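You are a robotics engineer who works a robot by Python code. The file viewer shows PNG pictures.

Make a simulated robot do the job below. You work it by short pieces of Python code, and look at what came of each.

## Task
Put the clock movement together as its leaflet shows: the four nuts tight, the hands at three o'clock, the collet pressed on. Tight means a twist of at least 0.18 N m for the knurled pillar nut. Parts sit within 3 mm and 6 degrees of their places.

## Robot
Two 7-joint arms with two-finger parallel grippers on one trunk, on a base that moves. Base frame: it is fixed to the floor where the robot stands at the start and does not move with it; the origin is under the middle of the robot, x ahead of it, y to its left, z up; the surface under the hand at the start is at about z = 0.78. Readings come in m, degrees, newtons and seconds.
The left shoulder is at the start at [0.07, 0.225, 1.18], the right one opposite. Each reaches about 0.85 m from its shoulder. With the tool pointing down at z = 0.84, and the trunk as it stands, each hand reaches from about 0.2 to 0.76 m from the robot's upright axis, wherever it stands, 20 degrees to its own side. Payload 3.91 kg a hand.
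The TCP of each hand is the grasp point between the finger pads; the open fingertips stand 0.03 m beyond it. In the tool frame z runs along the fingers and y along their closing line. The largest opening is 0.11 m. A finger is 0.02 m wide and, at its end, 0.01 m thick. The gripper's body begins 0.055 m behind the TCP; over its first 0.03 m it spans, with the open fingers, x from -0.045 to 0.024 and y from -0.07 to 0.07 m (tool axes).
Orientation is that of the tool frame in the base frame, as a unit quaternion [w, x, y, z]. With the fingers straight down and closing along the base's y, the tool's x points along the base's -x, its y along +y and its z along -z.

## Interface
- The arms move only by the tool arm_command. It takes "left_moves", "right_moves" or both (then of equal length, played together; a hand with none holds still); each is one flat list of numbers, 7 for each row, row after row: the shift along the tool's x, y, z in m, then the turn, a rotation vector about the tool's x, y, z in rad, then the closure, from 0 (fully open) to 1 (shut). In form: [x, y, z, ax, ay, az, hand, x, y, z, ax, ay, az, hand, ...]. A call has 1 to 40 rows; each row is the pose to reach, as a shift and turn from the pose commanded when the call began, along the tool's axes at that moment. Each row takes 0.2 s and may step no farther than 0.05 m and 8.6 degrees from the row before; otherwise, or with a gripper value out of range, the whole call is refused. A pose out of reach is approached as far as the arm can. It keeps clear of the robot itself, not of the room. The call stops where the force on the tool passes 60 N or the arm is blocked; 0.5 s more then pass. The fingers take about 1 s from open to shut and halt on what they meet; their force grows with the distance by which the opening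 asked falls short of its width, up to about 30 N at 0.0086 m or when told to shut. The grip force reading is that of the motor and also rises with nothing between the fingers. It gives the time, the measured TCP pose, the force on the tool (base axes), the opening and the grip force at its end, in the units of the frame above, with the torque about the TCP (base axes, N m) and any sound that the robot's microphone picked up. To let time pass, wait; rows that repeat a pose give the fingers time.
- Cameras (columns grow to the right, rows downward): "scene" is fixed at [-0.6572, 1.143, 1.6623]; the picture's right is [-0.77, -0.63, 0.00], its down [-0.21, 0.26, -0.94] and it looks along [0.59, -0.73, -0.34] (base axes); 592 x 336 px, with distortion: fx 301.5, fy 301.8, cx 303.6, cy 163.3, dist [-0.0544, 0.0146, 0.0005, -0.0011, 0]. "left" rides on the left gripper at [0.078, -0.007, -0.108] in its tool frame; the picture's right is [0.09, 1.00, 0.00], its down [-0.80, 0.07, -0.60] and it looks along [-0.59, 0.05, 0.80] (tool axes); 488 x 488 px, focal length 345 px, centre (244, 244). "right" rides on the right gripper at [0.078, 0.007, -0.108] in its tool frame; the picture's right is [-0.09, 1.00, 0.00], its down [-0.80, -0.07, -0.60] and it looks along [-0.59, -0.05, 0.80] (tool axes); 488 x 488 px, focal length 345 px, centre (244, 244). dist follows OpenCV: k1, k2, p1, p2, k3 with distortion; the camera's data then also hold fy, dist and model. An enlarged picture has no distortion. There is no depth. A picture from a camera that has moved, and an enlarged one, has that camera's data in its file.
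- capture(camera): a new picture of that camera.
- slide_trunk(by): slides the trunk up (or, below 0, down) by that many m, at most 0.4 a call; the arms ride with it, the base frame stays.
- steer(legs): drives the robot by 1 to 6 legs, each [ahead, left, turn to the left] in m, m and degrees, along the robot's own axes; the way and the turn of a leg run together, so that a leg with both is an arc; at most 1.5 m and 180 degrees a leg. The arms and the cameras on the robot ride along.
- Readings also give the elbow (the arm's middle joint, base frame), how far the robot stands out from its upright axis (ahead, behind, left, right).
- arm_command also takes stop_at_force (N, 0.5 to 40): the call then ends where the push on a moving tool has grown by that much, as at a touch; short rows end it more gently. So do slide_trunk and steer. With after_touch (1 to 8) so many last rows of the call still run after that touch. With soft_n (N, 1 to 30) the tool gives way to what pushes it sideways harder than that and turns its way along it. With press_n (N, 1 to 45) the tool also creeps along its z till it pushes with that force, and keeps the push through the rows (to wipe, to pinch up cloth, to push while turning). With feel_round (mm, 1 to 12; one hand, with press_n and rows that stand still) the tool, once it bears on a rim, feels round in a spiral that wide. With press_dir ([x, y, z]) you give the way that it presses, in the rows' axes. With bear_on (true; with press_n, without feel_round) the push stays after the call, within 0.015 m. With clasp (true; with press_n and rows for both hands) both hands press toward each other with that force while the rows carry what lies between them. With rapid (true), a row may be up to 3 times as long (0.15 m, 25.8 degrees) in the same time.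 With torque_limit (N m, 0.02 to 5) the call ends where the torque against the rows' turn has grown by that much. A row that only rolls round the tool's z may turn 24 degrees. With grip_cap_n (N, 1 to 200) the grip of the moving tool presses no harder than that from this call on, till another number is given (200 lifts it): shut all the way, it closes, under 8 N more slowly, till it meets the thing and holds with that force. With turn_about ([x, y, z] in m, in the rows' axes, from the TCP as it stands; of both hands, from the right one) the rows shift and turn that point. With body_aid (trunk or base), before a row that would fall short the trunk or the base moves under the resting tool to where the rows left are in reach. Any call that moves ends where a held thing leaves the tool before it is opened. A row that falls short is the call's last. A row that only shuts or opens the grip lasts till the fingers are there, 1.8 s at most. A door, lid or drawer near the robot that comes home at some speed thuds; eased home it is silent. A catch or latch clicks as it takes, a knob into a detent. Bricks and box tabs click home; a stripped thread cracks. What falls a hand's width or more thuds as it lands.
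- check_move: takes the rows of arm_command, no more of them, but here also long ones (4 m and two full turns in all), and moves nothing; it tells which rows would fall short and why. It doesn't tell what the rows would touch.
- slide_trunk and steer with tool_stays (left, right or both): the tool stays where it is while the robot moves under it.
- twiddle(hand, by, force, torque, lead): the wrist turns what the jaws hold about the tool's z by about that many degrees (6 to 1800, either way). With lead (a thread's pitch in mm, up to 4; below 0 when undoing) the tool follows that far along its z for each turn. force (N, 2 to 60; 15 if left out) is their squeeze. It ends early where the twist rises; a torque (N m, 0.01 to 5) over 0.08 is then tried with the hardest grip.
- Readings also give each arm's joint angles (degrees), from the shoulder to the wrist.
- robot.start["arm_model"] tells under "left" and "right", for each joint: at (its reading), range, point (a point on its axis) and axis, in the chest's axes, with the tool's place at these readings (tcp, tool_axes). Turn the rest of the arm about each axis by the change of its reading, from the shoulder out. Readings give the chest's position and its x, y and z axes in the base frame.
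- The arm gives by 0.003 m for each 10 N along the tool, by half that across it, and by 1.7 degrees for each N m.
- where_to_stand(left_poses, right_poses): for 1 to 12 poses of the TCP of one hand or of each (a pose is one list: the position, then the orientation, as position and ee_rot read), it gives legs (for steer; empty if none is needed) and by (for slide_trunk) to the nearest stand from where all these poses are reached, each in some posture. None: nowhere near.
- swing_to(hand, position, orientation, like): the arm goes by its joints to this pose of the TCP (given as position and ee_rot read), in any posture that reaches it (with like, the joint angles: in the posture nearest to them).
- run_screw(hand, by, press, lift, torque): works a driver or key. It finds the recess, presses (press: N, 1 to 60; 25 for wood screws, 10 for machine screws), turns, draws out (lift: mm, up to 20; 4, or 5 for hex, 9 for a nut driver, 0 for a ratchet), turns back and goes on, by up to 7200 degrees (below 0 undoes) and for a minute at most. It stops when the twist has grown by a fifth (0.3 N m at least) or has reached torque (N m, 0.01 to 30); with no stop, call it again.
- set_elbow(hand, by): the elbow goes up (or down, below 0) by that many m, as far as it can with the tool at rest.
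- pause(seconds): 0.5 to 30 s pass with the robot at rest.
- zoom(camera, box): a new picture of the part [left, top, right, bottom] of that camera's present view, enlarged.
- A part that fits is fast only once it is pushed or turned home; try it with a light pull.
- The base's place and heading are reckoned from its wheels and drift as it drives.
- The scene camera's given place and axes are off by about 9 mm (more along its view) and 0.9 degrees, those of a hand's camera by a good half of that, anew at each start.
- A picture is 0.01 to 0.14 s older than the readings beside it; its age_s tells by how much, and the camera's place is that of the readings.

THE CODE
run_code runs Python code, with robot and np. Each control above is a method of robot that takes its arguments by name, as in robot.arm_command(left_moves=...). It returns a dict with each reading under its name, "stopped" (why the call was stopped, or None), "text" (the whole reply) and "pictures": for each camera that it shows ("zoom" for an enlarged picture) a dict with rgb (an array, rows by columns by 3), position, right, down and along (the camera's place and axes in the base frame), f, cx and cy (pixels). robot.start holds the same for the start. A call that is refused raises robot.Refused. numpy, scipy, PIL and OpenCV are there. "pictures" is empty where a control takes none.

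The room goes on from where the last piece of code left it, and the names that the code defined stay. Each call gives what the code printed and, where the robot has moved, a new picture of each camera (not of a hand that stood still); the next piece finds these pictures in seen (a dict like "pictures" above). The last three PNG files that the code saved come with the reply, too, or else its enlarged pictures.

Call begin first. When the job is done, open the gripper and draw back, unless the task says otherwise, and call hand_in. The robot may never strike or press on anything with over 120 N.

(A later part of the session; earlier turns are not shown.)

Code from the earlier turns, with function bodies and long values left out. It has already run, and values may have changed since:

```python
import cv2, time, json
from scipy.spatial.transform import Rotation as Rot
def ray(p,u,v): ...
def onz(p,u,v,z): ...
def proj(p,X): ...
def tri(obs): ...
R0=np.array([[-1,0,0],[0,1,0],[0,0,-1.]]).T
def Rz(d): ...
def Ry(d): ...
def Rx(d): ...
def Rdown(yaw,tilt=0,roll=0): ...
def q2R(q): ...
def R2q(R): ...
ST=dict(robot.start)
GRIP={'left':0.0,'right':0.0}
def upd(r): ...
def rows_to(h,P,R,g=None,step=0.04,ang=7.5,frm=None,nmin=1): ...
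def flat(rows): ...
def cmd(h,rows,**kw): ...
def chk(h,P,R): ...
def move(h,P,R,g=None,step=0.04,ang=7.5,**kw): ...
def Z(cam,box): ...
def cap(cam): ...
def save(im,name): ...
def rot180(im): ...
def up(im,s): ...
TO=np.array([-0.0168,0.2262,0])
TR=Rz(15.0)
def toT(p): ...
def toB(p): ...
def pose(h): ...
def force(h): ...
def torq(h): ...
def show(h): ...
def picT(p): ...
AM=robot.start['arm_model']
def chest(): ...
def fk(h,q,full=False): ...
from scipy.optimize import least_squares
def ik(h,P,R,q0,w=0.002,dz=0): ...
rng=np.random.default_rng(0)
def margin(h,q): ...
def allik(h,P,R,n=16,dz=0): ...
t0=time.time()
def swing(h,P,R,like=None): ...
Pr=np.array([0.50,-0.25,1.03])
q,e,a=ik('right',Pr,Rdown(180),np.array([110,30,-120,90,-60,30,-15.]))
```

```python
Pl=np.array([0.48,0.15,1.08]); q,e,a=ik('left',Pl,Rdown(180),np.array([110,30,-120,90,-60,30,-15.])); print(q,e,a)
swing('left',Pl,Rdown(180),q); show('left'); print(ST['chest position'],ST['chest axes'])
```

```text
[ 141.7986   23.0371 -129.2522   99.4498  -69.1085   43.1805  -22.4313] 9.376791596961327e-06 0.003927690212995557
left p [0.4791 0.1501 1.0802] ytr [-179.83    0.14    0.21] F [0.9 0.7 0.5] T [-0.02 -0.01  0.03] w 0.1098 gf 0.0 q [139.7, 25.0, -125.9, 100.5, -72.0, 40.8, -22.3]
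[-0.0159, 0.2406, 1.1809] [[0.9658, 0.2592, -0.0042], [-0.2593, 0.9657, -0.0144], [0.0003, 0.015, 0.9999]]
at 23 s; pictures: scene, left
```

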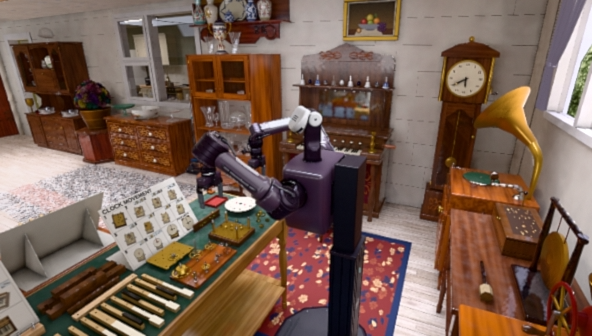

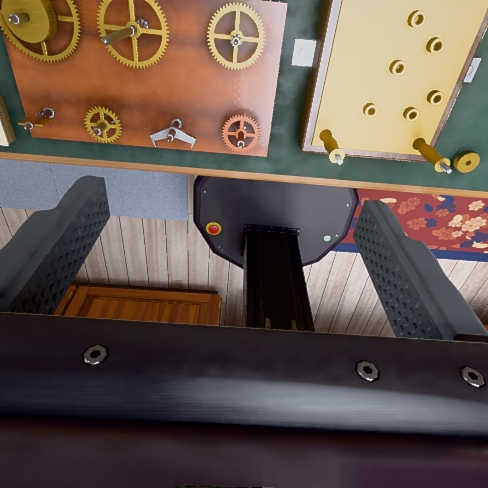

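```python
CAM={'left':np.array([0.078,-0.007,-0.108]),'right':np.array([0.078,0.007,-0.108])}
CAX={}
for h in('left','right'):
    p=picT(robot.start['pictures'][h]); Rt=TR.T@q2R(robot.start[h+'_ee_rot'])
    CAX[h]=Rt.T@np.stack([p['right'],p['down'],p['along']],1); print(CAX[h], Rt.T@(p['position']-toT(robot.start[h+'_position'])))
def viewpose(h,X,R,dist,uv=(244,130)):
    d=R@CAX[h]@np.array([(uv[0]-244)/345.3,(uv[1]-244)/345.3,1]); d/=np.linalg.norm(d)
    return np.asarray(X)-dist*d-R@CAM[h]
M=np.array([0.51,-0.01,0.815])
def shot(h,X=None,size=None):
    p=picT(cap(h)) if X is None else None
    if X is not None:
        P,R=pose(h); c=P+R@CAM[h]; A=R@CAX[h]; x=A.T@(np.asarray(X)-c)
        u=244+345.3*x[0]/x[2]; v=244+345.3*x[1]/x[2]; s=min(243,max(345.3*size/2/x[2],20))
        u=np.clip(u,s,488-s);v=np.clip(v,s,488-s)
        p=picT(Z(h,[u-s,v-s,u+s,v+s]))
    p['hand']=h;p['tool']=pose(h);p['w']=ST[h+'_width']
    return p
calp=[(180,0,0,.28),(135,0,0,.28),(90,0,0,.28),(90,25,0,.3),(90,-15,0,.28),(180,-15,0,.28),(180,0,18,.3),(180,0,-18,.3),(225,0,0,.28),(270,0,0,.28),(270,20,0,.3),(315,0,0,.28),(345,0,0,.28),(345,20,0,.3)]
q=np.array(ST['left_joint angles'])
for y,t,ro,d in calp:
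    R=Rdown(y,t,ro);P=viewpose('left',M,R,d); q,e,a=ik('left',P,R,q); print(y,t,ro,P,q.round(0),round(e,4),round(a,1))
```

```text
[[ 0.088  -0.8013 -0.5917]
 [ 0.9961  0.0705  0.0525]
 [-0.0003 -0.594   0.8044]] [ 0.0788 -0.007  -0.1088]
[[-0.0878 -0.7996 -0.594 ]
 [ 0.9961 -0.0706 -0.0523]
 [-0.0001 -0.5964  0.8027]] [ 0.0775  0.0066 -0.1084]
180 0 0 [ 0.519  -0.0092  0.973 ] [ 120.   -1. -123.   78.  -64.   36.  -12.] 0.0 0.0
135 0 0 [ 0.5169 -0.0158  0.973 ] [ 120.   -2. -123.   77.  -64.   36.  -56.] 0.0 0.0
90 0 0 [ 0.5108 -0.019   0.973 ] [ 120.   -2. -123.   79.  -63.   36.  -99.] 0.0 0.0
90 25 0 [ 0.5113 -0.0986  0.969 ] [ 114.  -23. -119.   57.  -84.   31. -108.] 0.0269 12.1
90 -15 0 [0.5108 0.0222 0.97  ] [ 114.   20. -114.   91.  -59.   27. -104.] 0.0 0.0
180 -15 0 [ 0.4778 -0.0092  0.97  ] [ 123.    5. -117.  100.  -63.   13.    3.] 0.0 0.0
180 0 18 [0.5252 0.046  0.983 ] [ 114.   25. -113.   90.  -60.   28.  -19.] 0.0 0.0
180 0 -18 [ 0.5252 -0.0634  0.9838] [ 115.  -23. -125.   53.  -84.   38.  -24.] 0.011 4.9
225 0 0 [ 0.5158 -0.0031  0.973 ] [ 120.    0. -123.   79.  -64.   35.   34.] 0.0 0.0
270 0 0 [ 0.5092 -0.001   0.973 ] [ 120.    1. -122.   82.  -64.   34.   79.] 0.0 0.0
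270 20 0 [0.5087 0.0648 0.9762] [ 112.   31. -111.   96.  -60.   25.   70.] 0.0 0.0
315 0 0 [ 0.5031 -0.0042  0.973 ] [ 120.    2. -120.   82.  -66.   33.  125.] 0.0 0.0
345 0 0 [ 0.5011 -0.0084  0.973 ] [ 118.    2. -117.   81.  -69.   31.  153.] 0.0 0.0
345 20 0 [0.4374 0.0081 0.9762] [ 116.   17. -105.  114.  -71.   -1.  172.] 0.0 0.0
at 23 s; pictures: none, as the robot has not moved
```

```python
def safe_move(h,P,R,**kw):
    t=chk(h,P,R)
    if 'every row' not in t: print('SKIP',t); return None
    return move(h,P,R,**kw)
safe_move('right',[0.45,-0.35,1.03],Rdown(180))
calL=[]
calp=[(180,0,0,.28),(135,0,0,.28),(90,0,0,.28),(90,-15,0,.28),(90,8,15,.3),(180,-15,0,.28),(180,0,18,.3),(180,15,0,.3),(225,0,0,.28),(270,0,0,.28),(270,20,0,.3),(315,0,0,.28),(345,0,0,.28),(320,20,0,.3),(270,0,0,.36),(180,0,0,.36)]
for y,t,ro,d in calp:
    R=Rdown(y,t,ro);P=viewpose('left',M,R,d)
    if safe_move('left',P,R) is None: continue
    upd(robot.pause(seconds=0.6))
    calL.append(shot('left',M,0.21)); print(y,t,ro,(pose('left')[0]-P)*1000,ST['left_joint angles'],ST['chest axes'][2])
def grid(ims,n=4,s=None):
    ims=[np.ascontiguousarray(i) for i in ims]
    if s: ims=[cv2.resize(i,(s,s),interpolation=cv2.INTER_AREA) for i in ims]
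    while len(ims)%n: ims.append(np.zeros_like(ims[0]))
    return np.vstack([np.hstack(ims[i:i+n]) for i in range(0,len(ims),n)])
save(grid([p['rgb'] for p in calL],4,300),'a.png')
```

```text
180 0 0 [ 2.142  -1.3093 -2.0314] [119.7, -2.1, -123.5, 77.4, -63.5, 35.7, -11.4] [0.0007, 0.0137, 0.9999]
135 0 0 [-2.1091  0.5516 -0.2314] [125.6, -5.0, -130.9, 81.0, -51.8, 41.4, -47.8] [0.0006, 0.0136, 0.9999]
90 0 0 [ 1.0461 -0.0284  1.2686] [126.6, -5.5, -131.2, 82.0, -50.4, 41.6, -91.4] [0.0006, 0.0136, 0.9999]
90 -15 0 [-0.6373  0.0047  1.1272] [124.1, 14.8, -128.3, 94.5, -42.8, 32.4, -94.8] [0.0004, 0.0144, 0.9999]
SKIP left hand would fall short: row 4 (row 4: the arm can't take that pose from this posture; short by 0.023 m and 7.0 degrees; no clear posture reaches the last pose from here; it does with the base 0.071 m ahead and -0.071 to the left; it does with the tool turned by [-7.0, -13.0, 1.0] degrees about the base axes; with body_aid the robot looks for a place from which the rows are in reach)
180 -15 0 [ 0.574   0.9385 -2.0728] [118.0, 6.9, -112.3, 99.2, -68.1, 9.4, 1.5] [0.0004, 0.0138, 0.9999]
180 0 18 [-0.5253  0.0018 -0.2589] [113.3, 24.8, -112.4, 90.9, -59.7, 27.2, -18.5] [0.0005, 0.0144, 0.9999]
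SKIP left hand would fall short: row 4 (row 4: the arm can't take that pose from this posture; short by 0.006 m and 2.0 degrees; the last pose is in reach with the trunk moved by -0.1 m; with body_aid the robot looks for a place from which the rows are in reach)
225 0 0 [-0.3592 -0.4298  1.4686] [114.5, 2.0, -114.9, 77.2, -73.0, 28.7, 28.7] [0.0007, 0.0139, 0.9999]
270 0 0 [ 0.1387  0.6666 -0.5314] [115.8, 3.1, -115.8, 80.6, -71.1, 28.7, 76.6] [0.0006, 0.0138, 0.9999]
270 20 0 [-0.665  -0.3174  0.9419] [113.4, 30.6, -113.2, 97.2, -57.4, 25.3, 71.9] [0.0003, 0.0147, 0.9999]
315 0 0 [ 0.7876 -0.3807 -0.8314] [114.5, 3.2, -113.8, 80.5, -72.6, 27.8, 121.1] [0.0007, 0.0137, 0.9999]
345 0 0 [-0.6116  0.5091  0.4686] [114.0, 3.4, -112.2, 80.8, -74.0, 26.3, 151.5] [0.0006, 0.0138, 0.9999]
320 20 0 [ 0.5631 -0.1113 -1.4581] [118.2, 27.8, -111.7, 116.8, -59.2, 3.4, 139.4] [0.0, 0.0144, 0.9999]
270 0 0 [0.973  1.5487 0.6596] [129.0, 5.0, -120.3, 83.4, -69.5, 41.3, 75.2] [0.0005, 0.0138, 0.9999]
180 0 0 [-1.7778  0.7996 -0.7404] [132.9, -7.5, -134.2, 73.4, -53.7, 53.7, -8.9] [0.0006, 0.0136, 0.9999]
at 59 s; pictures: scene, right, left, a.png
```

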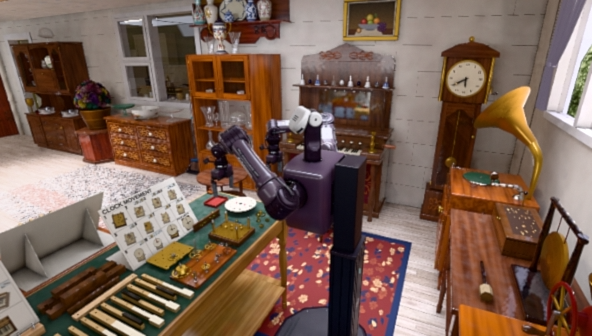

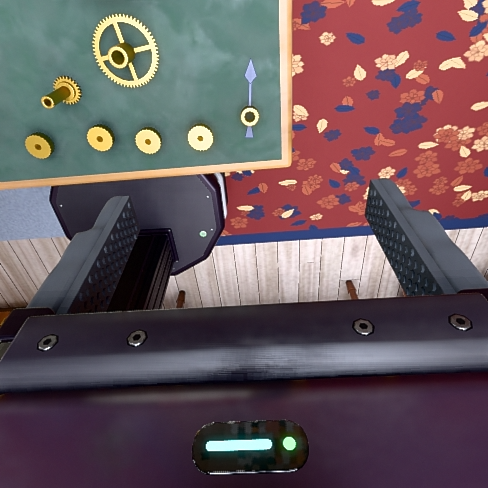

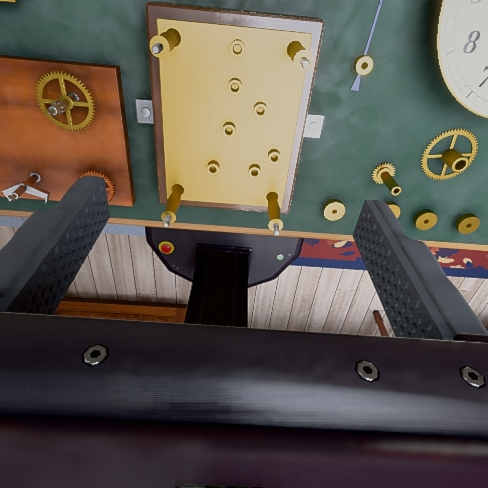

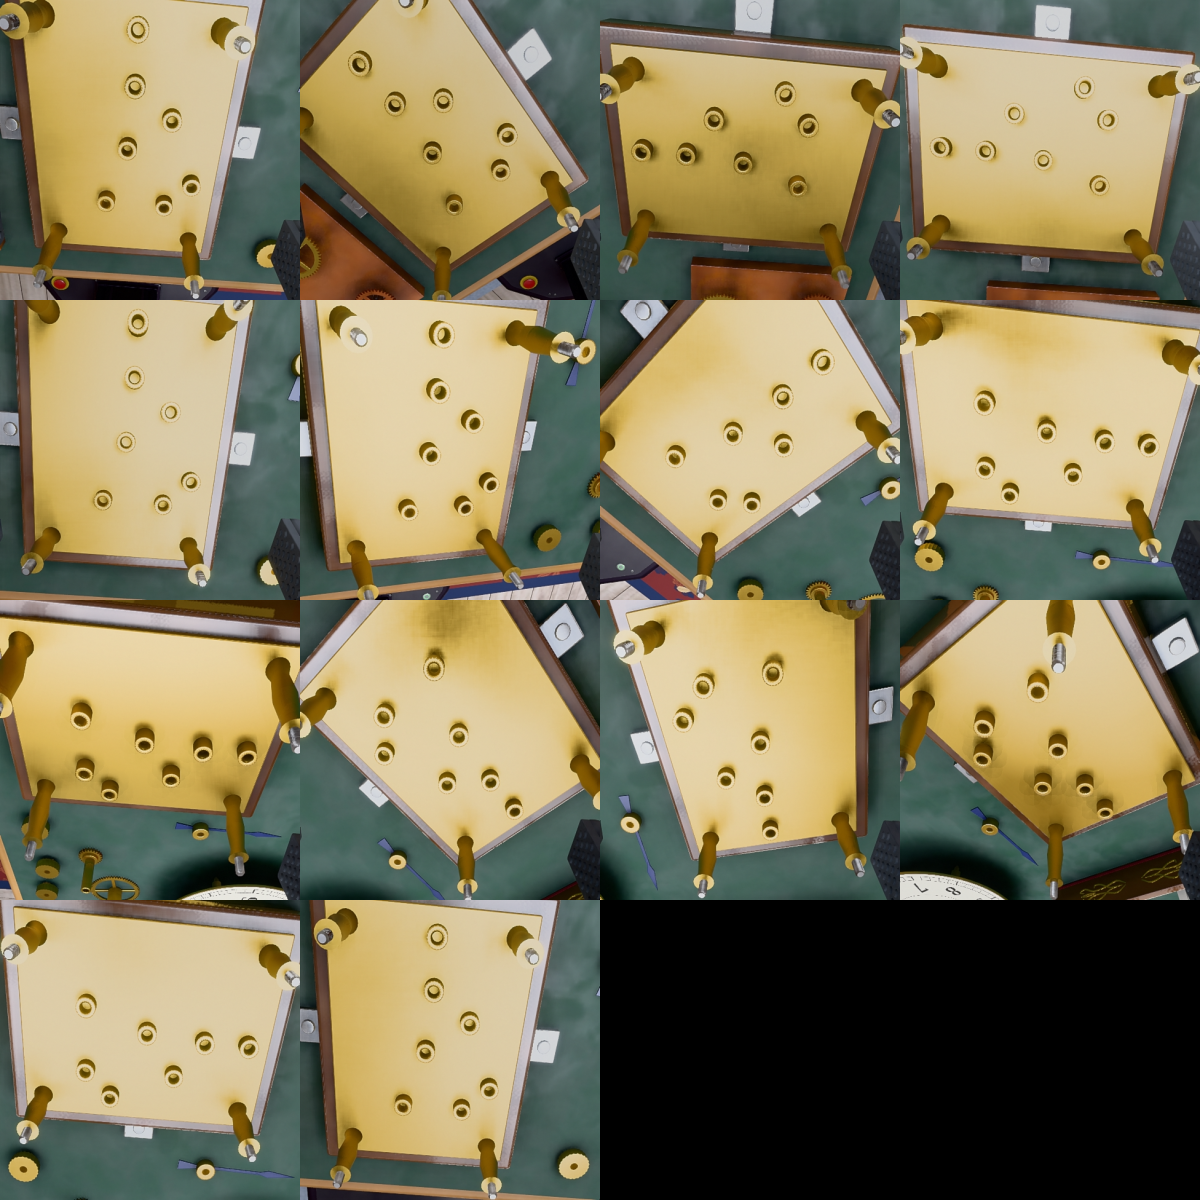

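```python
names=['anchor','escape','third','centre','barrel','copper','fly']
px=np.array([
[(138,30),(135,87),(172,120),(127,149),(105,202),(164,206),(191,187)],
[(59,64),(95,104),(143,101),(132,154),(154,205),(200,171),(207,134)],
[(42,151),(86,155),(114,119),(143,164),(198,186),(208,126),(185,94)],
[(41,147),(86,151),(114,113),(143,160),(199,186),(207,120),(184,88)],
[(138,23),(134,78),(170,112),(126,141),(103,200),(162,204),(190,182)],
[(142,34),(139,92),(172,122),(130,154),(109,211),(165,207),(190,185)],
[(222,62),(182,97),(184,146),(133,135),(76,157),(118,200),(152,204)],
[(249,146),(205,142),(173,175),(147,131),(86,103),(86,169),(110,195)],
[(247,157),(203,153),(171,178),(145,143),(81,120),(85,173),(109,194)],
[(215,210),(191,181),(147,184),(159,136),(134,69),(84,117),(85,154)],
[(170,232),(165,197),(126,179),(160,143),(172,73),(104,87),(83,120)],
[(205,212),(185,188),(142,187),(158,149),(137,90),(84,128),(82,158)],
[(249,148),(205,144),(174,177),(147,133),(87,106),(86,171),(110,197)],
[(137,37),(134,90),(170,123),(126,152),(103,206),(162,210),(189,190)]],float)*488/300
HE={'left':np.zeros(6),'right':np.zeros(6)}
def corr(p,he=None):
    he=HE[p['hand']] if he is None else he
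    A=np.stack([p['right'],p['down'],p['along']],1); U,_,Vt=np.linalg.svd(A);A=U@Vt
    q=dict(p); q['position']=p['position']+A@he[:3]; A=A@Rot.from_rotvec(he[3:6]).as_matrix()
    q['right'],q['down'],q['along']=A.T
    return q
print({k:v for k,v in calL[0].items() if k!='rgb'})
X0=np.array([onz(calL[0],*px[0,j],0.815) for j in range(7)])
def res(x):
    X=x[6:].reshape(-1,3)
    return np.concatenate([(proj(corr(p,x[:6]),X)-px[i]).ravel() for i,p in enumerate(calL)])
s=least_squares(res,np.r_[np.zeros(6),X0.ravel()],x_scale=1e-3)
print(s.x[:3]*1000,np.degrees(s.x[3:6]),np.sqrt(np.mean(s.fun**2))); print(s.x[6:].reshape(-1,3))
print(s.fun.reshape(14,7,2).mean(1))
HE['left']=s.x[:6].copy(); BU=s.x[6:].reshape(-1,3).copy()
def rect(p,C,half,n=200,ex=(0,-1,0),ey=(-1,0,0)):
    # plane patch round C; picture right = ex, picture down = ey
    g=(np.arange(n)+0.5-n/2)*2*half/n
    X=np.asarray(C)+g[None,:,None]*np.array(ex,float)+g[:,None,None]*np.array(ey,float)
    uv=(proj(p,X)-0.5).astype(np.float32)
    return cv2.remap(np.ascontiguousarray(p['rgb']),uv[...,0],uv[...,1],cv2.INTER_CUBIC)
save(grid([rect(corr(p),BU[j],0.01,140) for p in calL[:14:2] for j in range(7)],7),'a.png')
```

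```text
{'position': array([ 0.5979, -0.0051,  1.081 ]), 'right': array([ 0.0846, -0.9963, -0.0051]), 'down': array([-0.8019, -0.0711,  0.5932]), 'along': array([-0.5914, -0.0461, -0.8051]), 'f': 617.5, 'cx': 246.1, 'cy': 436.3, 'age_s': 0.08, 'hand': 'left', 'tool': (array([ 0.5211, -0.0105,  0.971 ]), array([[ 1.    , -0.0051,  0.0025],
       [-0.0052, -1.    ,  0.0037],
       [ 0.0025, -0.0037, -1.    ]])), 'w': 0.1098}
[ 6.415   3.1434 -3.0355] [ 0.4615 -1.1324  2.0138] 1.6425053769155706
[[ 0.5809 -0.0041  0.8236]
 [ 0.5501 -0.0029  0.8235]
 [ 0.5305 -0.0279  0.8225]
 [ 0.51    0.0018  0.8227]
 [ 0.469   0.0175  0.8226]
 [ 0.4676 -0.0264  0.823 ]
 [ 0.4844 -0.0455  0.8227]]
[[-0.8679 -2.0978]
 [ 1.4369  3.4006]
 [-1.1901 -2.1254]
 [ 0.1652  0.0771]
 [ 0.5753 -1.2126]
 [ 1.0345  1.4795]
 [-1.0432  1.2979]
 [-1.469   0.6448]
 [ 2.7393 -1.4083]
 [-0.9784 -0.8076]
 [ 1.8355  1.4176]
 [-2.0021 -0.8648]
 [ 1.366   0.9831]
 [-1.7056 -0.7681]]
at 59 s; pictures: a.png
```

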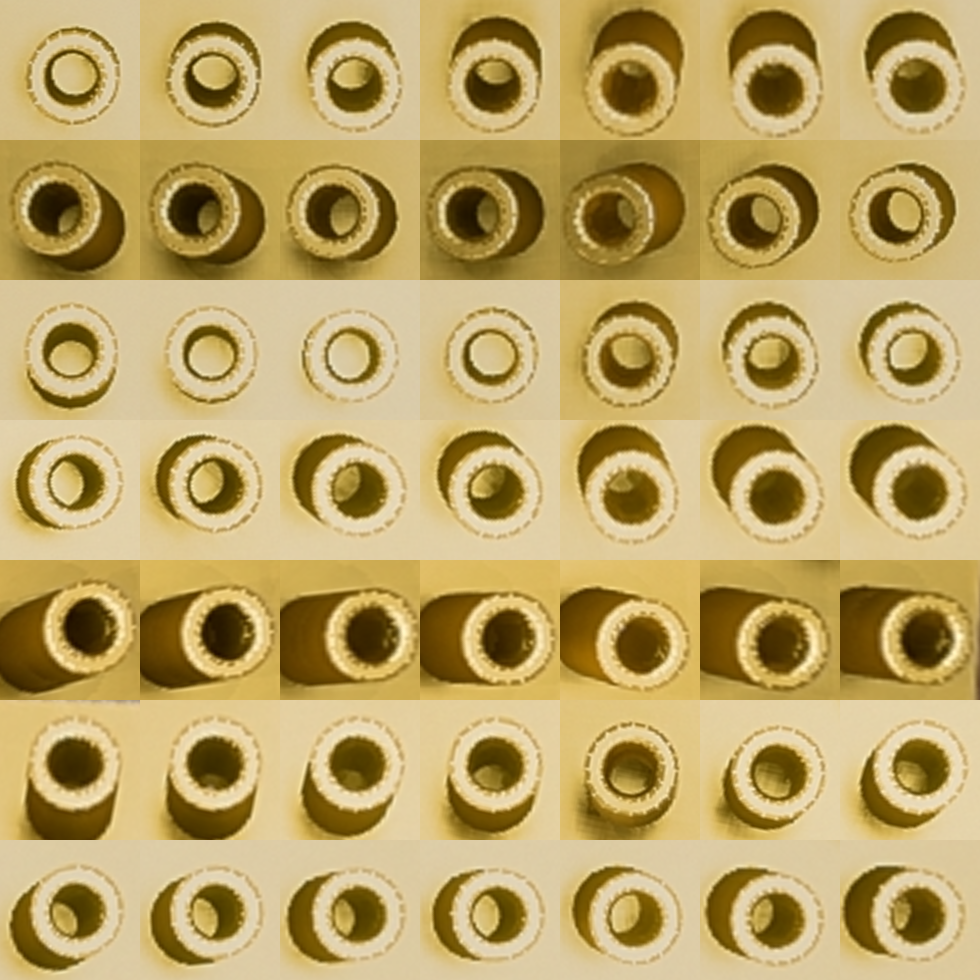

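```python
calp=[(180,0,0,.30,(130,110)),(180,0,0,.30,(340,110)),(180,0,0,.27,(244,80)),(180,-10,0,.3,(244,200)),(230,0,0,.3,(130,110)),(270,0,0,.3,(130,110)),(270,0,0,.3,(350,110)),(270,10,0,.33,(244,200)),(270,30,0,.33,(244,100)),(320,0,0,.3,(350,100)),(320,0,0,.3,(130,100)),(230,0,0,.3,(350,110)),(140,0,20,.3,(244,110)),(90,-10,0,.3,(130,100)),(90,-10,0,.3,(350,100)),(140,-10,0,.3,(244,100)),(180,0,0,.26,(244,130))]
for y,t,ro,d,uv in calp:
    R=Rdown(y,t,ro);P=viewpose('left',M,R,d,uv)
    if P[2]<0.95: print('low',y,P); P[2]=0.95
    if safe_move('left',P,R) is None: continue
    upd(robot.pause(seconds=0.6))
    calL.append(shot('left',M,0.17)); print(y,t,ro,(pose('left')[0]-P)*1000)
a=shot('left',BU[0],0.04);b=shot('left',BU[4],0.04);c=shot('left',[0.44,0.05,0.87],0.05);d=shot('left',[0.585,0.05,0.87],0.05)
save(grid([x['rgb'] for x in(a,b,c,d)],2),'a.png')
```

```text
180 0 0 [-2.0238 -2.9789  2.1223]
180 0 0 [ 2.5224  1.0371 -2.2733]
180 0 0 [ 1.6503 -1.8885  1.5962]
180 -10 0 [ 2.328   0.7965 -0.2386]
SKIP left hand would fall short: row 7 (row 7: the arm would meet the robot's body; short by 0.004 m and 3.0 degrees; the last pose is in reach with the trunk moved by 0.05 m; with body_aid the robot looks for a place from which the rows are in reach)
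270 0 0 [-3.1211  0.5134  0.1223]
270 0 0 [-0.4639 -1.9228  1.6423]
270 10 0 [ 1.3701  3.7344 -0.4886]
270 30 0 [-1.0227 -1.1865 -2.2787]
320 0 0 [ 0.2023 -0.1204  2.6293]
320 0 0 [ 0.564  -0.2537 -1.4089]
230 0 0 [-0.6141  1.4827 -0.3577]
140 0 20 [-0.0397  0.3276  0.8978]
90 -10 0 [-0.4431  0.3395 -0.2526]
90 -10 0 [ 2.738  -1.3321 -1.1731]
140 -10 0 [-1.2641 -0.728   1.4156]
180 0 0 [-0.5399 -0.3377 -0.9292]
at 99 s; pictures: scene, left, a.png
```

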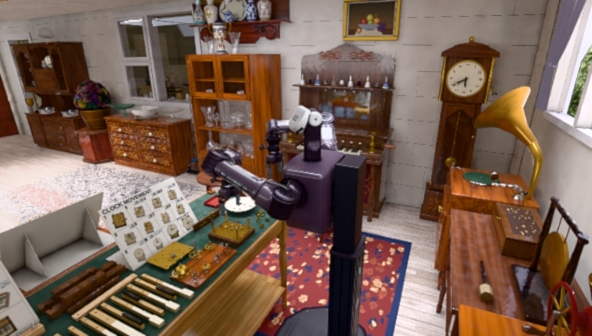

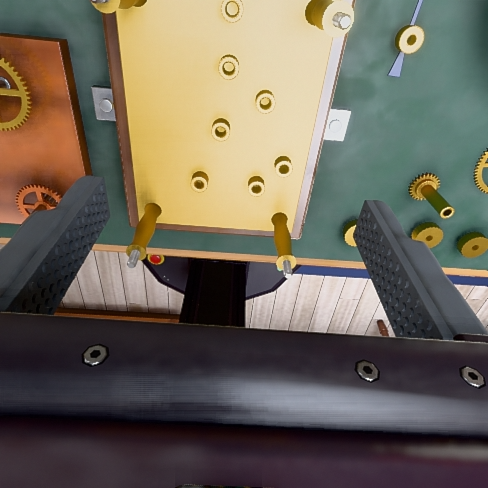

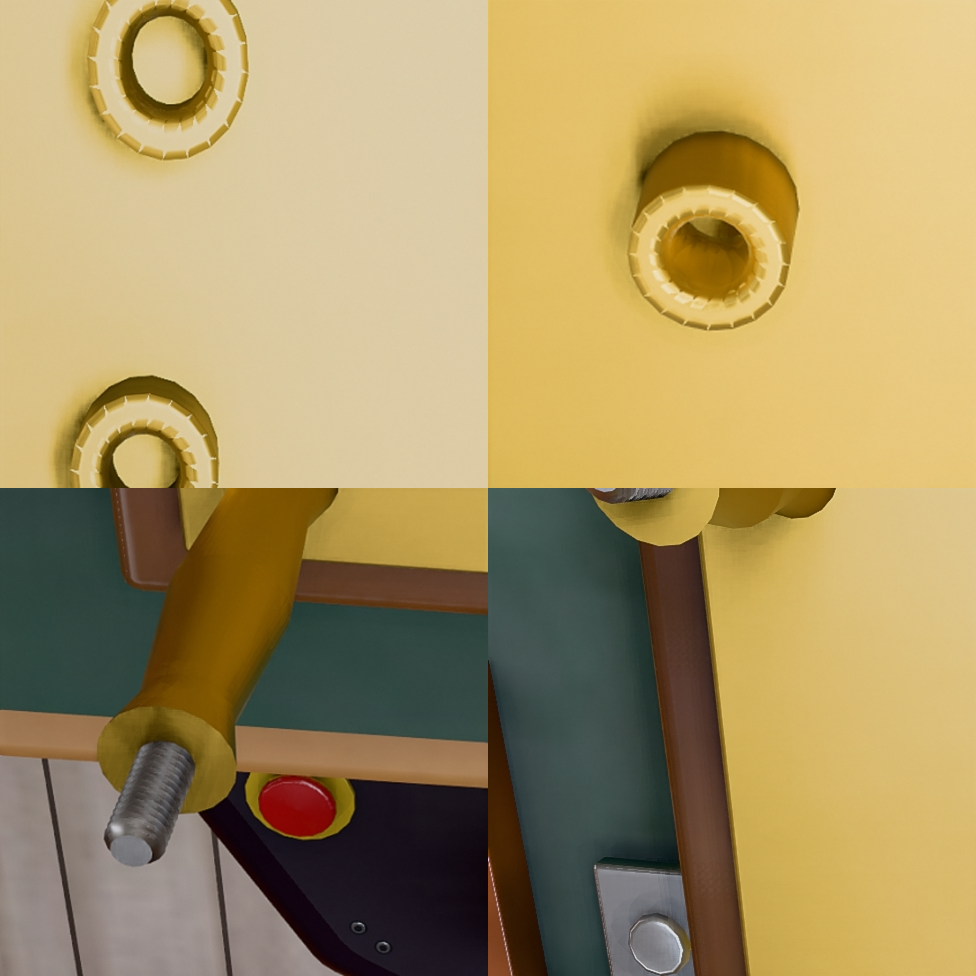

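```python
from scipy import ndimage as ndi
def ringfit(p,C,radii,search=0.003,half=None,pol=None,res_=0.0001):
    half=half or max(radii)+search+0.001; n=int(2*half/res_)//2*2+1; half=n*res_/2
    im=rect(p,C,half,n).astype(np.float32); g=im.mean(2)+0.5*im[...,2]
    g=ndi.gaussian_filter(g,1.2); gx=ndi.sobel(g,1)/8;gy=ndi.sobel(g,0)/8
    mag=np.hypot(gx,gy)+1e-6; k=np.minimum(mag,3.0)/mag; gx*=k;gy*=k
    th=np.linspace(0,2*np.pi,72,endpoint=False);c,s_=np.cos(th),np.sin(th)
    m=int(search/res_); off=np.arange(-m,m+1); S=np.zeros((2*m+1,2*m+1))
    for i,r in enumerate(radii):
        for t in range(len(th)):
            x=n//2+r/res_*c[t]-m; y=n//2+r/res_*s_[t]-m
            Mx=np.float32([[1,0,x],[0,1,y]])
            gr=cv2.warpAffine(gx*c[t]+gy*s_[t],Mx,(2*m+1,2*m+1),flags=cv2.INTER_LINEAR|cv2.WARP_INVERSE_MAP)
            S+=np.abs(gr) if (pol is None or pol[i]==0) else gr*pol[i]
    S=ndi.gaussian_filter(S,1.0)/len(th)/len(radii)
    j,i=np.unravel_index(S.argmax(),S.shape)
    return np.asarray(C)+np.array([-(j-m)*res_,-(i-m)*res_,0]),S.max()
def drawc(im,p,C,r,col=(255,0,0),n=48,ax=((1,0,0),(0,1,0))):
    th=np.linspace(0,2*np.pi,n+1); X=np.asarray(C)+r*(np.outer(np.cos(th),ax[0])+np.outer(np.sin(th),ax[1]))
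    cv2.polylines(im,[np.round((proj(p,X)-0.5)*16).astype(np.int32)],False,col,1,cv2.LINE_AA,4)
obs=[];tiles=[]
for i,p in enumerate(calL):
    q=corr(p)
    for j in range(7):
        uv=proj(q,BU[j])
        if uv.min()<25 or uv.max()>463: continue
        X,sc=ringfit(q,BU[j],[0.0064,0.0039],0.004,pol=[-1,1]); obs.append((i,j,*proj(q,X),sc))
        if j in(0,3,6): 
            t=rect(q,X,0.009,100).copy(); cv2.circle(t,(50*16-8,50*16-8),int(0.0066/0.009*50*16),(255,0,0),1,cv2.LINE_AA,4); tiles.append(t)
obs=np.array(obs); print(len(obs),np.percentile(obs[:,4],[0,10,50,90]))
save(grid(tiles,11),'a.png')
```

```text
203 [0.5474 0.817  2.5334 2.6744]
at 99 s; pictures: a.png
```

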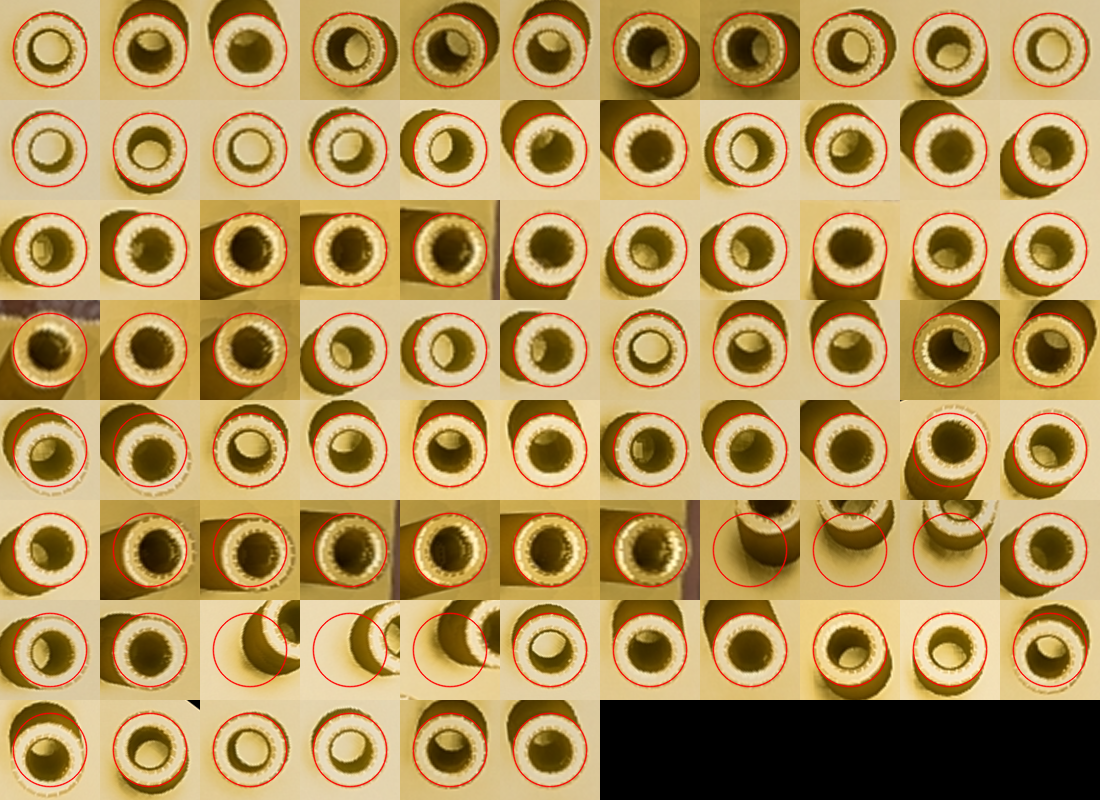

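```python
def ba(cal,obs,he0,X0,fixX=False,sp=0.0005,sr=np.radians(0.12),spx=0.5):
    N=len(cal);nX=len(X0)
    def cams(x):
        out=[]
        for i,p in enumerate(cal):
            d=x[6+3*nX+6*i:][:6]; q=corr(p,x[:6]); Rn=Rot.from_rotvec(d[3:]).as_matrix(); t=p['tool'][0]
            q['position']=t+Rn@(q['position']-t)+d[:3]
            for k in('right','down','along'): q[k]=Rn@q[k]
            out.append(q)
        return out
    I=obs[:,0].astype(int);J=obs[:,1].astype(int)
    def res(x):
        X=X0 if fixX else x[6:6+3*nX].reshape(-1,3); cs=cams(x); r=np.zeros((len(obs),2))
        for i,q in enumerate(cs):
            m=I==i
            if m.any(): r[m]=proj(q,X[J[m]])-obs[m,2:4]
        d=x[6+3*nX:].reshape(-1,6)
        return np.r_[r.ravel()/spx,(d[:,:3]/sp).ravel(),(d[:,3:]/sr).ravel(),x[:3]/0.005,x[3:6]/np.radians(0.7),(x[6:6+3*nX]-X0.ravel())/0.05]
    s=least_squares(res,np.r_[he0,X0.ravel(),np.zeros(6*N)],x_scale=1e-3,loss='soft_l1',f_scale=2,max_nfev=25)
    cov=np.linalg.inv(s.jac.T@s.jac); sd=np.sqrt(np.diag(cov))
    d=s.x[6+3*nX:].reshape(-1,6)
    print('he',s.x[:3]*1000,np.degrees(s.x[3:6]),'sd',sd[:3]*1000,np.degrees(sd[3:6]))
    print('px rms',np.sqrt(np.mean(s.fun[:2*len(obs)]**2))*spx,'pose rms',d[:,:3].std(0)*1000,np.degrees(d[:,3:].std(0)))
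    return s.x[:6].copy(),s.x[6:6+3*nX].reshape(-1,3).copy(),d,cams(s.x)
good=obs[obs[:,4]>1.9]
HE['left'],BU,dd,cs=ba(calL,good,HE['left'],BU); print(BU)
def getobs(cal,search=0.004):
    obs=[]
    for i,p in enumerate(cal):
        q=corr(p)
        for j in range(7):
            uv=proj(q,BU[j])
            if uv.min()<25 or uv.max()>463: continue
            X,sc=ringfit(q,BU[j],[0.0064,0.0039],search,pol=[-1,1]); obs.append((i,j,*proj(q,X),sc))
    return np.array(obs)
obs=getobs(calL); print(len(obs),(obs[:,4]>1.9).sum())
HE['left'],BU,dd,cs=ba(calL,obs[obs[:,4]>1.9],HE['left'],BU); print(BU); print(np.c_[dd[:,:3]*1000,np.degrees(dd[:,3:])].round(2))
```

```text
he [ 3.7156 -1.8301  2.8062] [-0.0038  0.0928 -0.2585] sd [0.5165 0.7262 0.9629] [0.1096 0.1235 0.1349]
px rms 0.1735763099077811 pose rms [0.4475 0.3968 0.3455] [0.055  0.0527 0.0335]
[[ 0.5789 -0.0009  0.8249]
 [ 0.5488 -0.0011  0.8249]
 [ 0.5306 -0.0263  0.8249]
 [ 0.5093  0.0016  0.8248]
 [ 0.4685  0.0154  0.8248]
 [ 0.4687 -0.0277  0.8247]
 [ 0.4866 -0.0456  0.8247]]
205 176
he [ 3.4863 -2.2234  2.9929] [-0.0576  0.2137 -0.4499] sd [0.4194 0.6634 0.8591] [0.0963 0.1006 0.1198]
px rms 0.2131357842549018 pose rms [0.5064 0.4124 0.2872] [0.0609 0.0606 0.0521]
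[[ 0.5787 -0.0007  0.825 ]
 [ 0.5487 -0.001   0.825 ]
 [ 0.5306 -0.0262  0.825 ]
 [ 0.5093  0.0016  0.825 ]
 [ 0.4684  0.0152  0.8249]
 [ 0.4689 -0.0278  0.825 ]
 [ 0.4868 -0.0457  0.825 ]]
[[ 0.17  0.33 -0.05  0.04 -0.03 -0.04]
 [-1.24  0.35  0.32  0.04  0.15 -0.04]
 [ 0.17 -0.45 -0.01 -0.06 -0.02 -0.01]
 [-0.3   0.33  0.39  0.03  0.04  0.01]
 [ 0.09 -0.24  0.73 -0.04 -0.04 -0.01]
 [-0.6  -0.16  0.24 -0.03  0.07 -0.12]
 [-0.67 -0.34 -0.03 -0.04  0.07 -0.05]
 [-0.19 -0.13  0.76 -0.02  0.02 -0.03]
 [ 0.78 -0.27 -0.46 -0.03 -0.06  0.06]
 [ 0.12 -0.04 -0.06 -0.01 -0.01  0.01]
 [ 0.81  0.56 -0.28  0.08 -0.07  0.06]
 [-0.76 -0.38  0.33 -0.03  0.07 -0.  ]
 [ 0.24  0.1  -0.18  0.03 -0.03  0.06]
 [ 0.19  0.53 -0.18  0.12 -0.06 -0.08]
 [ 0.45 -0.25  0.19 -0.03 -0.06 -0.01]
 [ 0.51  0.03  0.07  0.01 -0.05  0.04]
 [-0.86  0.36  0.2   0.05  0.11 -0.02]
 [ 0.37 -1.   -0.04 -0.11 -0.05 -0.01]
 [-0.36 -0.07 -0.19 -0.02 -0.   -0.01]
 [ 0.09 -0.83  0.06 -0.13  0.    0.02]
 [ 0.49  0.49  0.02  0.04 -0.07  0.09]
 [-0.2   0.08 -0.33  0.04  0.01 -0.01]
 [-0.59  0.17 -0.13  0.01  0.08  0.12]
 [ 0.22  0.51 -0.19  0.1  -0.05 -0.04]
 [-0.19  0.37 -0.24  0.07  0.08  0.06]
 [ 0.15  0.   -0.34  0.03 -0.06 -0.09]
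 [ 0.89 -0.62  0.06 -0.1  -0.08  0.02]
 [-0.03  0.19 -0.32  0.07 -0.05  0.03]
 [ 0.22 -0.49 -0.11 -0.08 -0.04 -0.05]
 [-0.38  0.54  0.03  0.06  0.03 -0.02]]
at 99 s; pictures: none, as the robot has not moved
```

```python
CMD={}
def swing(h,P,R,like=None):
    kw=dict(hand=h,position=[float(x) for x in toB(P)],orientation=R2q(TR@R))
    kw['like']=[float(x) for x in (like if like is not None else ST[h+'_joint angles'])]
    r=upd(robot.swing_to(**kw)); CMD[h]=(np.array(P,float),R.copy())
    if r['stopped']: print('STOPPED',r['stopped'])
    return r
def cmd(h,rows,**kw):
    r=robot.arm_command(**{h+'_moves':flat(rows)},**kw); upd(r); GRIP[h]=rows[-1][6]
    p0,Rc=CMD.get(h) or pose(h); l=np.array(rows[-1],float)
    CMD[h]=(p0+Rc@l[:3],Rc@Rot.from_rotvec(l[3:6]).as_matrix())
    if r['stopped']: print('STOPPED:',r['stopped'])
    if r['stopped'] or any(k in kw for k in('press_n','soft_n','turn_about')) or np.linalg.norm(CMD[h][0]-pose(h)[0])>0.012: CMD[h]=pose(h)
    for ln in r['text'].split('\n'):
        if any(w in ln.lower() for w in('sound','heard','click','thud','short','crack','left the','microphone')): print('>>',ln)
    return r
def rows_to(h,P,R,g=None,step=0.04,ang=7.5,frm=None,nmin=1):
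    p0,Rc=(CMD.get(h) or pose(h)) if frm is None else frm
    dp=Rc.T@(np.asarray(P,float)-p0); rv=Rot.from_matrix(Rc.T@R).as_rotvec()
    n=int(max(nmin,np.ceil(np.linalg.norm(dp)/step),np.ceil(np.degrees(np.linalg.norm(rv))/ang)))
    g=GRIP[h] if g is None else g
    return [list(dp*(i+1)/n)+list(rv*(i+1)/n)+[g] for i in range(n)]
def grip(h,w,**kw):
    g=float(np.clip(1-w/0.11,0,1)); return cmd(h,[[0,0,0,0,0,0,g]],**kw)
def err(h):
    p,R=pose(h); return ((p-CMD[h][0])*1000).round(1),np.degrees(Rot.from_matrix(R@CMD[h][1].T).as_rotvec()).round(2)
swing('left',[0.52,0.03,0.96],Rdown(180)); print(err('left'))
# nominal mount, averaged from the views
Rs=[];ts=[]
for p in calL:
    P,R=p['tool']; ts.append(R.T@(p['position']-P)); Rs.append(R.T@np.stack([p['right'],p['down'],p['along']],1))
print(np.mean(ts,0),np.std(ts,0)); CAM['left']=np.mean(ts,0); U,_,Vt=np.linalg.svd(np.mean(Rs,0)); CAX['left']=U@Vt
CAM['right']=CAM['left']*[1,-1,1]; CAX['right']=np.diag([1,-1,1])@CAX['left']@np.diag([-1,1,1]); print(CAX)
def toolcam(p):
    # the picture's camera in the tool frame
    q=dict(p);h=p['hand'];q['position']=CAM[h].copy();q['right'],q['down'],q['along']=CAX[h].T; return corr(q)
def line(im,p,A,B,col=(255,0,0)):
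    uv=np.round((proj(p,np.array([A,B],float))-0.5)*16).astype(int); cv2.line(im,tuple(uv[0]),tuple(uv[1]),col,1,cv2.LINE_AA,4)
fing=[];tiles=[]
for w in (0.0,0.012,0.03):
    grip('left',w); P,R=pose('left'); p=shot('left',P+R@[0,0,0.02],0.06); fing.append(p); print(w,ST['left_width'],ST['left_grasp_force'],err('left'))
    im=p['rgb'].copy();t=toolcam(p);y=p['w']/2
    for s_ in(1,-1):
        line(im,t,[-.01,s_*y,.03],[.01,s_*y,.03]);line(im,t,[.01,s_*y,.03],[.01,s_*y,0]);line(im,t,[.01,s_*y,.03],[.01,s_*(y+.01),.03])
    tiles+= [p['rgb'],im]
save(grid(tiles[::2]+tiles[1::2],3),'a.png')
```

```text
(array([ 1.1,  0.8, -0.6]), array([-0.34,  0.04,  0.17]))
[ 0.0774 -0.007  -0.109 ] [0.001  0.0009 0.0008]
{'left': array([[ 0.0882, -0.8011, -0.5921],
       [ 0.9961,  0.0711,  0.0521],
       [ 0.0003, -0.5943,  0.8042]]), 'right': array([[-0.0882, -0.8011, -0.5921],
       [ 0.9961, -0.0711, -0.0521],
       [-0.0003, -0.5943,  0.8042]])}
0.0 0.0001 21.5 (array([ 0.9,  0.8, -0.6]), array([-0.01, -0.11,  0.17]))
0.012 0.012 0.1 (array([ 0.1, -0.7, -0.5]), array([-0.11,  0.01,  0.17]))
0.03 0.0301 0.1 (array([ 0.3, -0.8, -0.1]), array([-0.24, -0.08,  0.17]))
at 104 s; pictures: scene, left, a.png
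```

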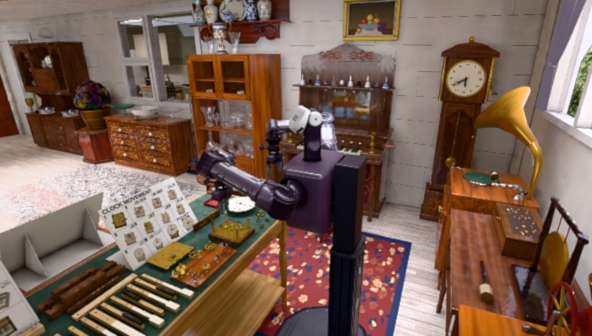

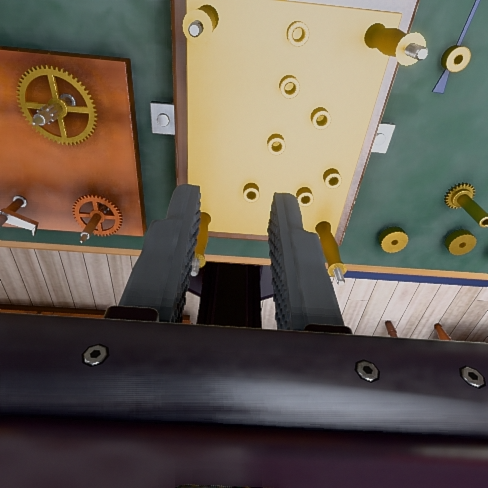

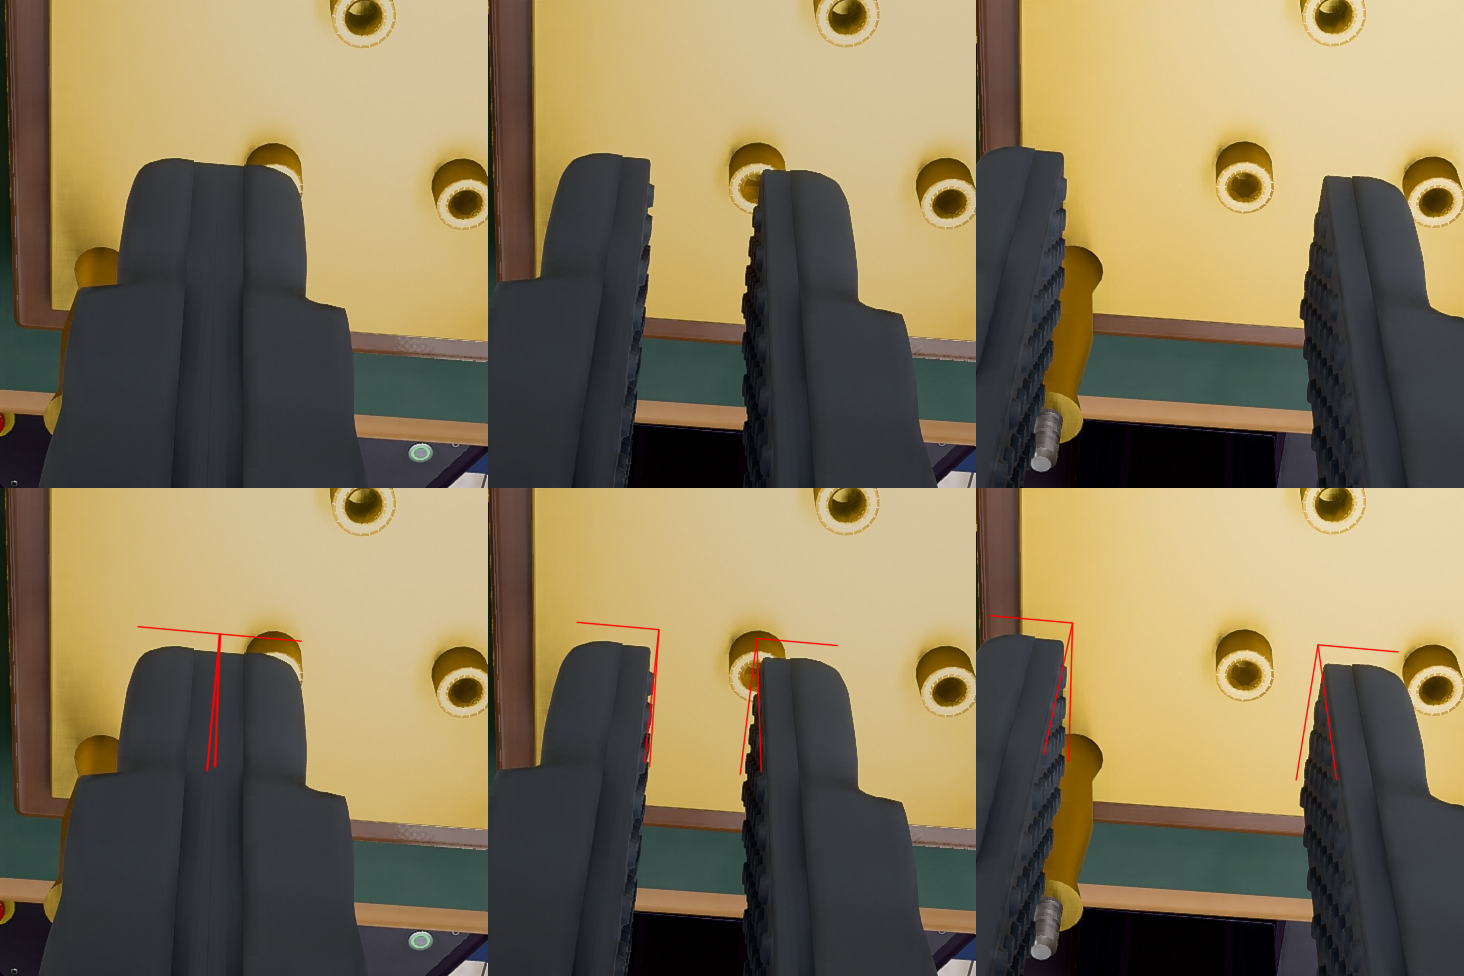

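```python
def locate(p,js=range(7),search=0.004,verbose=False):
    # shift of the picture's camera that puts the bushes on their known places (x,y,z and turn about z)
    q=corr(p);U=[];X=[]
    for j in js:
        uv=proj(q,BU[j])
        if uv.min()<25 or uv.max()>463: continue
        C,sc=ringfit(q,BU[j],[0.0064,0.0039],search,pol=[-1,1])
        if sc>1.9: U.append(proj(q,C));X.append(BU[j])
    return pnp(q,np.array(X),np.array(U),verbose)
def pnp(q,X,U,verbose=False,spx=0.4):
    t=q['tool'][0]
    def cam(d):
        o=dict(q);Rn=Rot.from_rotvec(d[3:]).as_matrix();o['position']=t+Rn@(q['position']-t)+d[:3]
        for k in('right','down','along'): o[k]=Rn@q[k]
        return o
    s=least_squares(lambda d:np.r_[(proj(cam(d),X)-U).ravel()/spx,d[:3]/0.0006,d[3:]/np.radians(0.1)],np.zeros(6),x_scale=1e-3,loss='soft_l1',f_scale=3)
    if verbose: print('pnp',len(X),(s.x[:3]*1000).round(2),np.degrees(s.x[3:]).round(2),'rms',round(float(np.sqrt(np.mean(s.fun[:-6]**2))*spx),2))
    return cam(s.x)
def tool_of(q):
    # tool pose from a corrected camera
    t=toolcam(q); A=np.stack([q['right'],q['down'],q['along']],1); B=np.stack([t['right'],t['down'],t['along']],1)
    R=A@B.T; return q['position']-R@t['position'],R
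grip('left',0.11)
base=np.array([0.50,0.0,0.96])
for d in ([0,0,0],None,None,[.5,0,0],[1,0,0],[1,.5,0],[1,1,0],[0,0,0],[0,0,-5],[0,0,0]):
    if d is None: upd(robot.pause(seconds=0.5))
    else: move('left',base+np.array(d)/1000,Rdown(180))
    p=shot('left',M+[0.01,0,0],0.15); q=locate(p); P,R=tool_of(q); Pn,Rn=tool_of(corr(p))
    print(d,'read',((pose('left')[0]-base)*1000).round(1),'cam',((Pn-base)*1000).round(1),'seen',((P-base)*1000).round(2),np.degrees(Rot.from_matrix(R@Rdown(180).T).as_rotvec()).round(2),ST['time_s'])
```

```text
[0, 0, 0] read [-0.1  0.5  0.7] cam [1.3 0.5 0.6] seen [-0.21 -0.37  0.61] [-0.09 -0.11  0.1 ] 106.3
None read [-0.  -0.6  0.7] cam [-1.4  0.7  1.4] seen [-0.25 -0.27  0.77] [-0.06 -0.11  0.13] 106.8
None read [ 0.  -0.4  0.7] cam [-1.3  1.   1.4] seen [-0.1   0.09  0.67] [-0.07 -0.12  0.14] 107.3
[0.5, 0, 0] read [1.5 0.6 0.8] cam [0.2 1.  0.7] seen [0.79 0.4  0.31] [-0.06 -0.06  0.11] 107.9
[1, 0, 0] read [1.5 0.6 0.7] cam [0.1 0.9 0.6] seen [1.03 0.47 0.07] [-0.05 -0.07  0.1 ] 108.2
[1, 0.5, 0] read [1.5 0.5 0.7] cam [0.  0.9 0.6] seen [ 0.89  0.39 -0.1 ] [-0.05 -0.06  0.11] 108.5
[1, 1, 0] read [1.5 0.5 0.7] cam [0.  0.9 0.6] seen [ 0.9   0.43 -0.08] [-0.05 -0.07  0.08] 108.8
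[0, 0, 0] read [ 0.7 -0.6  2.2] cam [ 0.9 -0.7  1. ] seen [0.31 0.01 0.37] [-0.02 -0.07  0.07] 109.3
[0, 0, -5] read [ 0.4  0.8 -2.9] cam [ 0.4 -0.5 -4.7] seen [-0.4  -0.31 -4.33] [ 0.02 -0.04  0.2 ] 109.8
[0, 0, 0] read [ 0.8 -0.2  0. ] cam [-0.6 -0.6  0.9] seen [-0.69 -0.64  0.21] [-0.07 -0.08  0.12] 110.4
at 110 s; pictures: scene, left, 197_zoom.png, 199_zoom.png, 201_zoom.png
```

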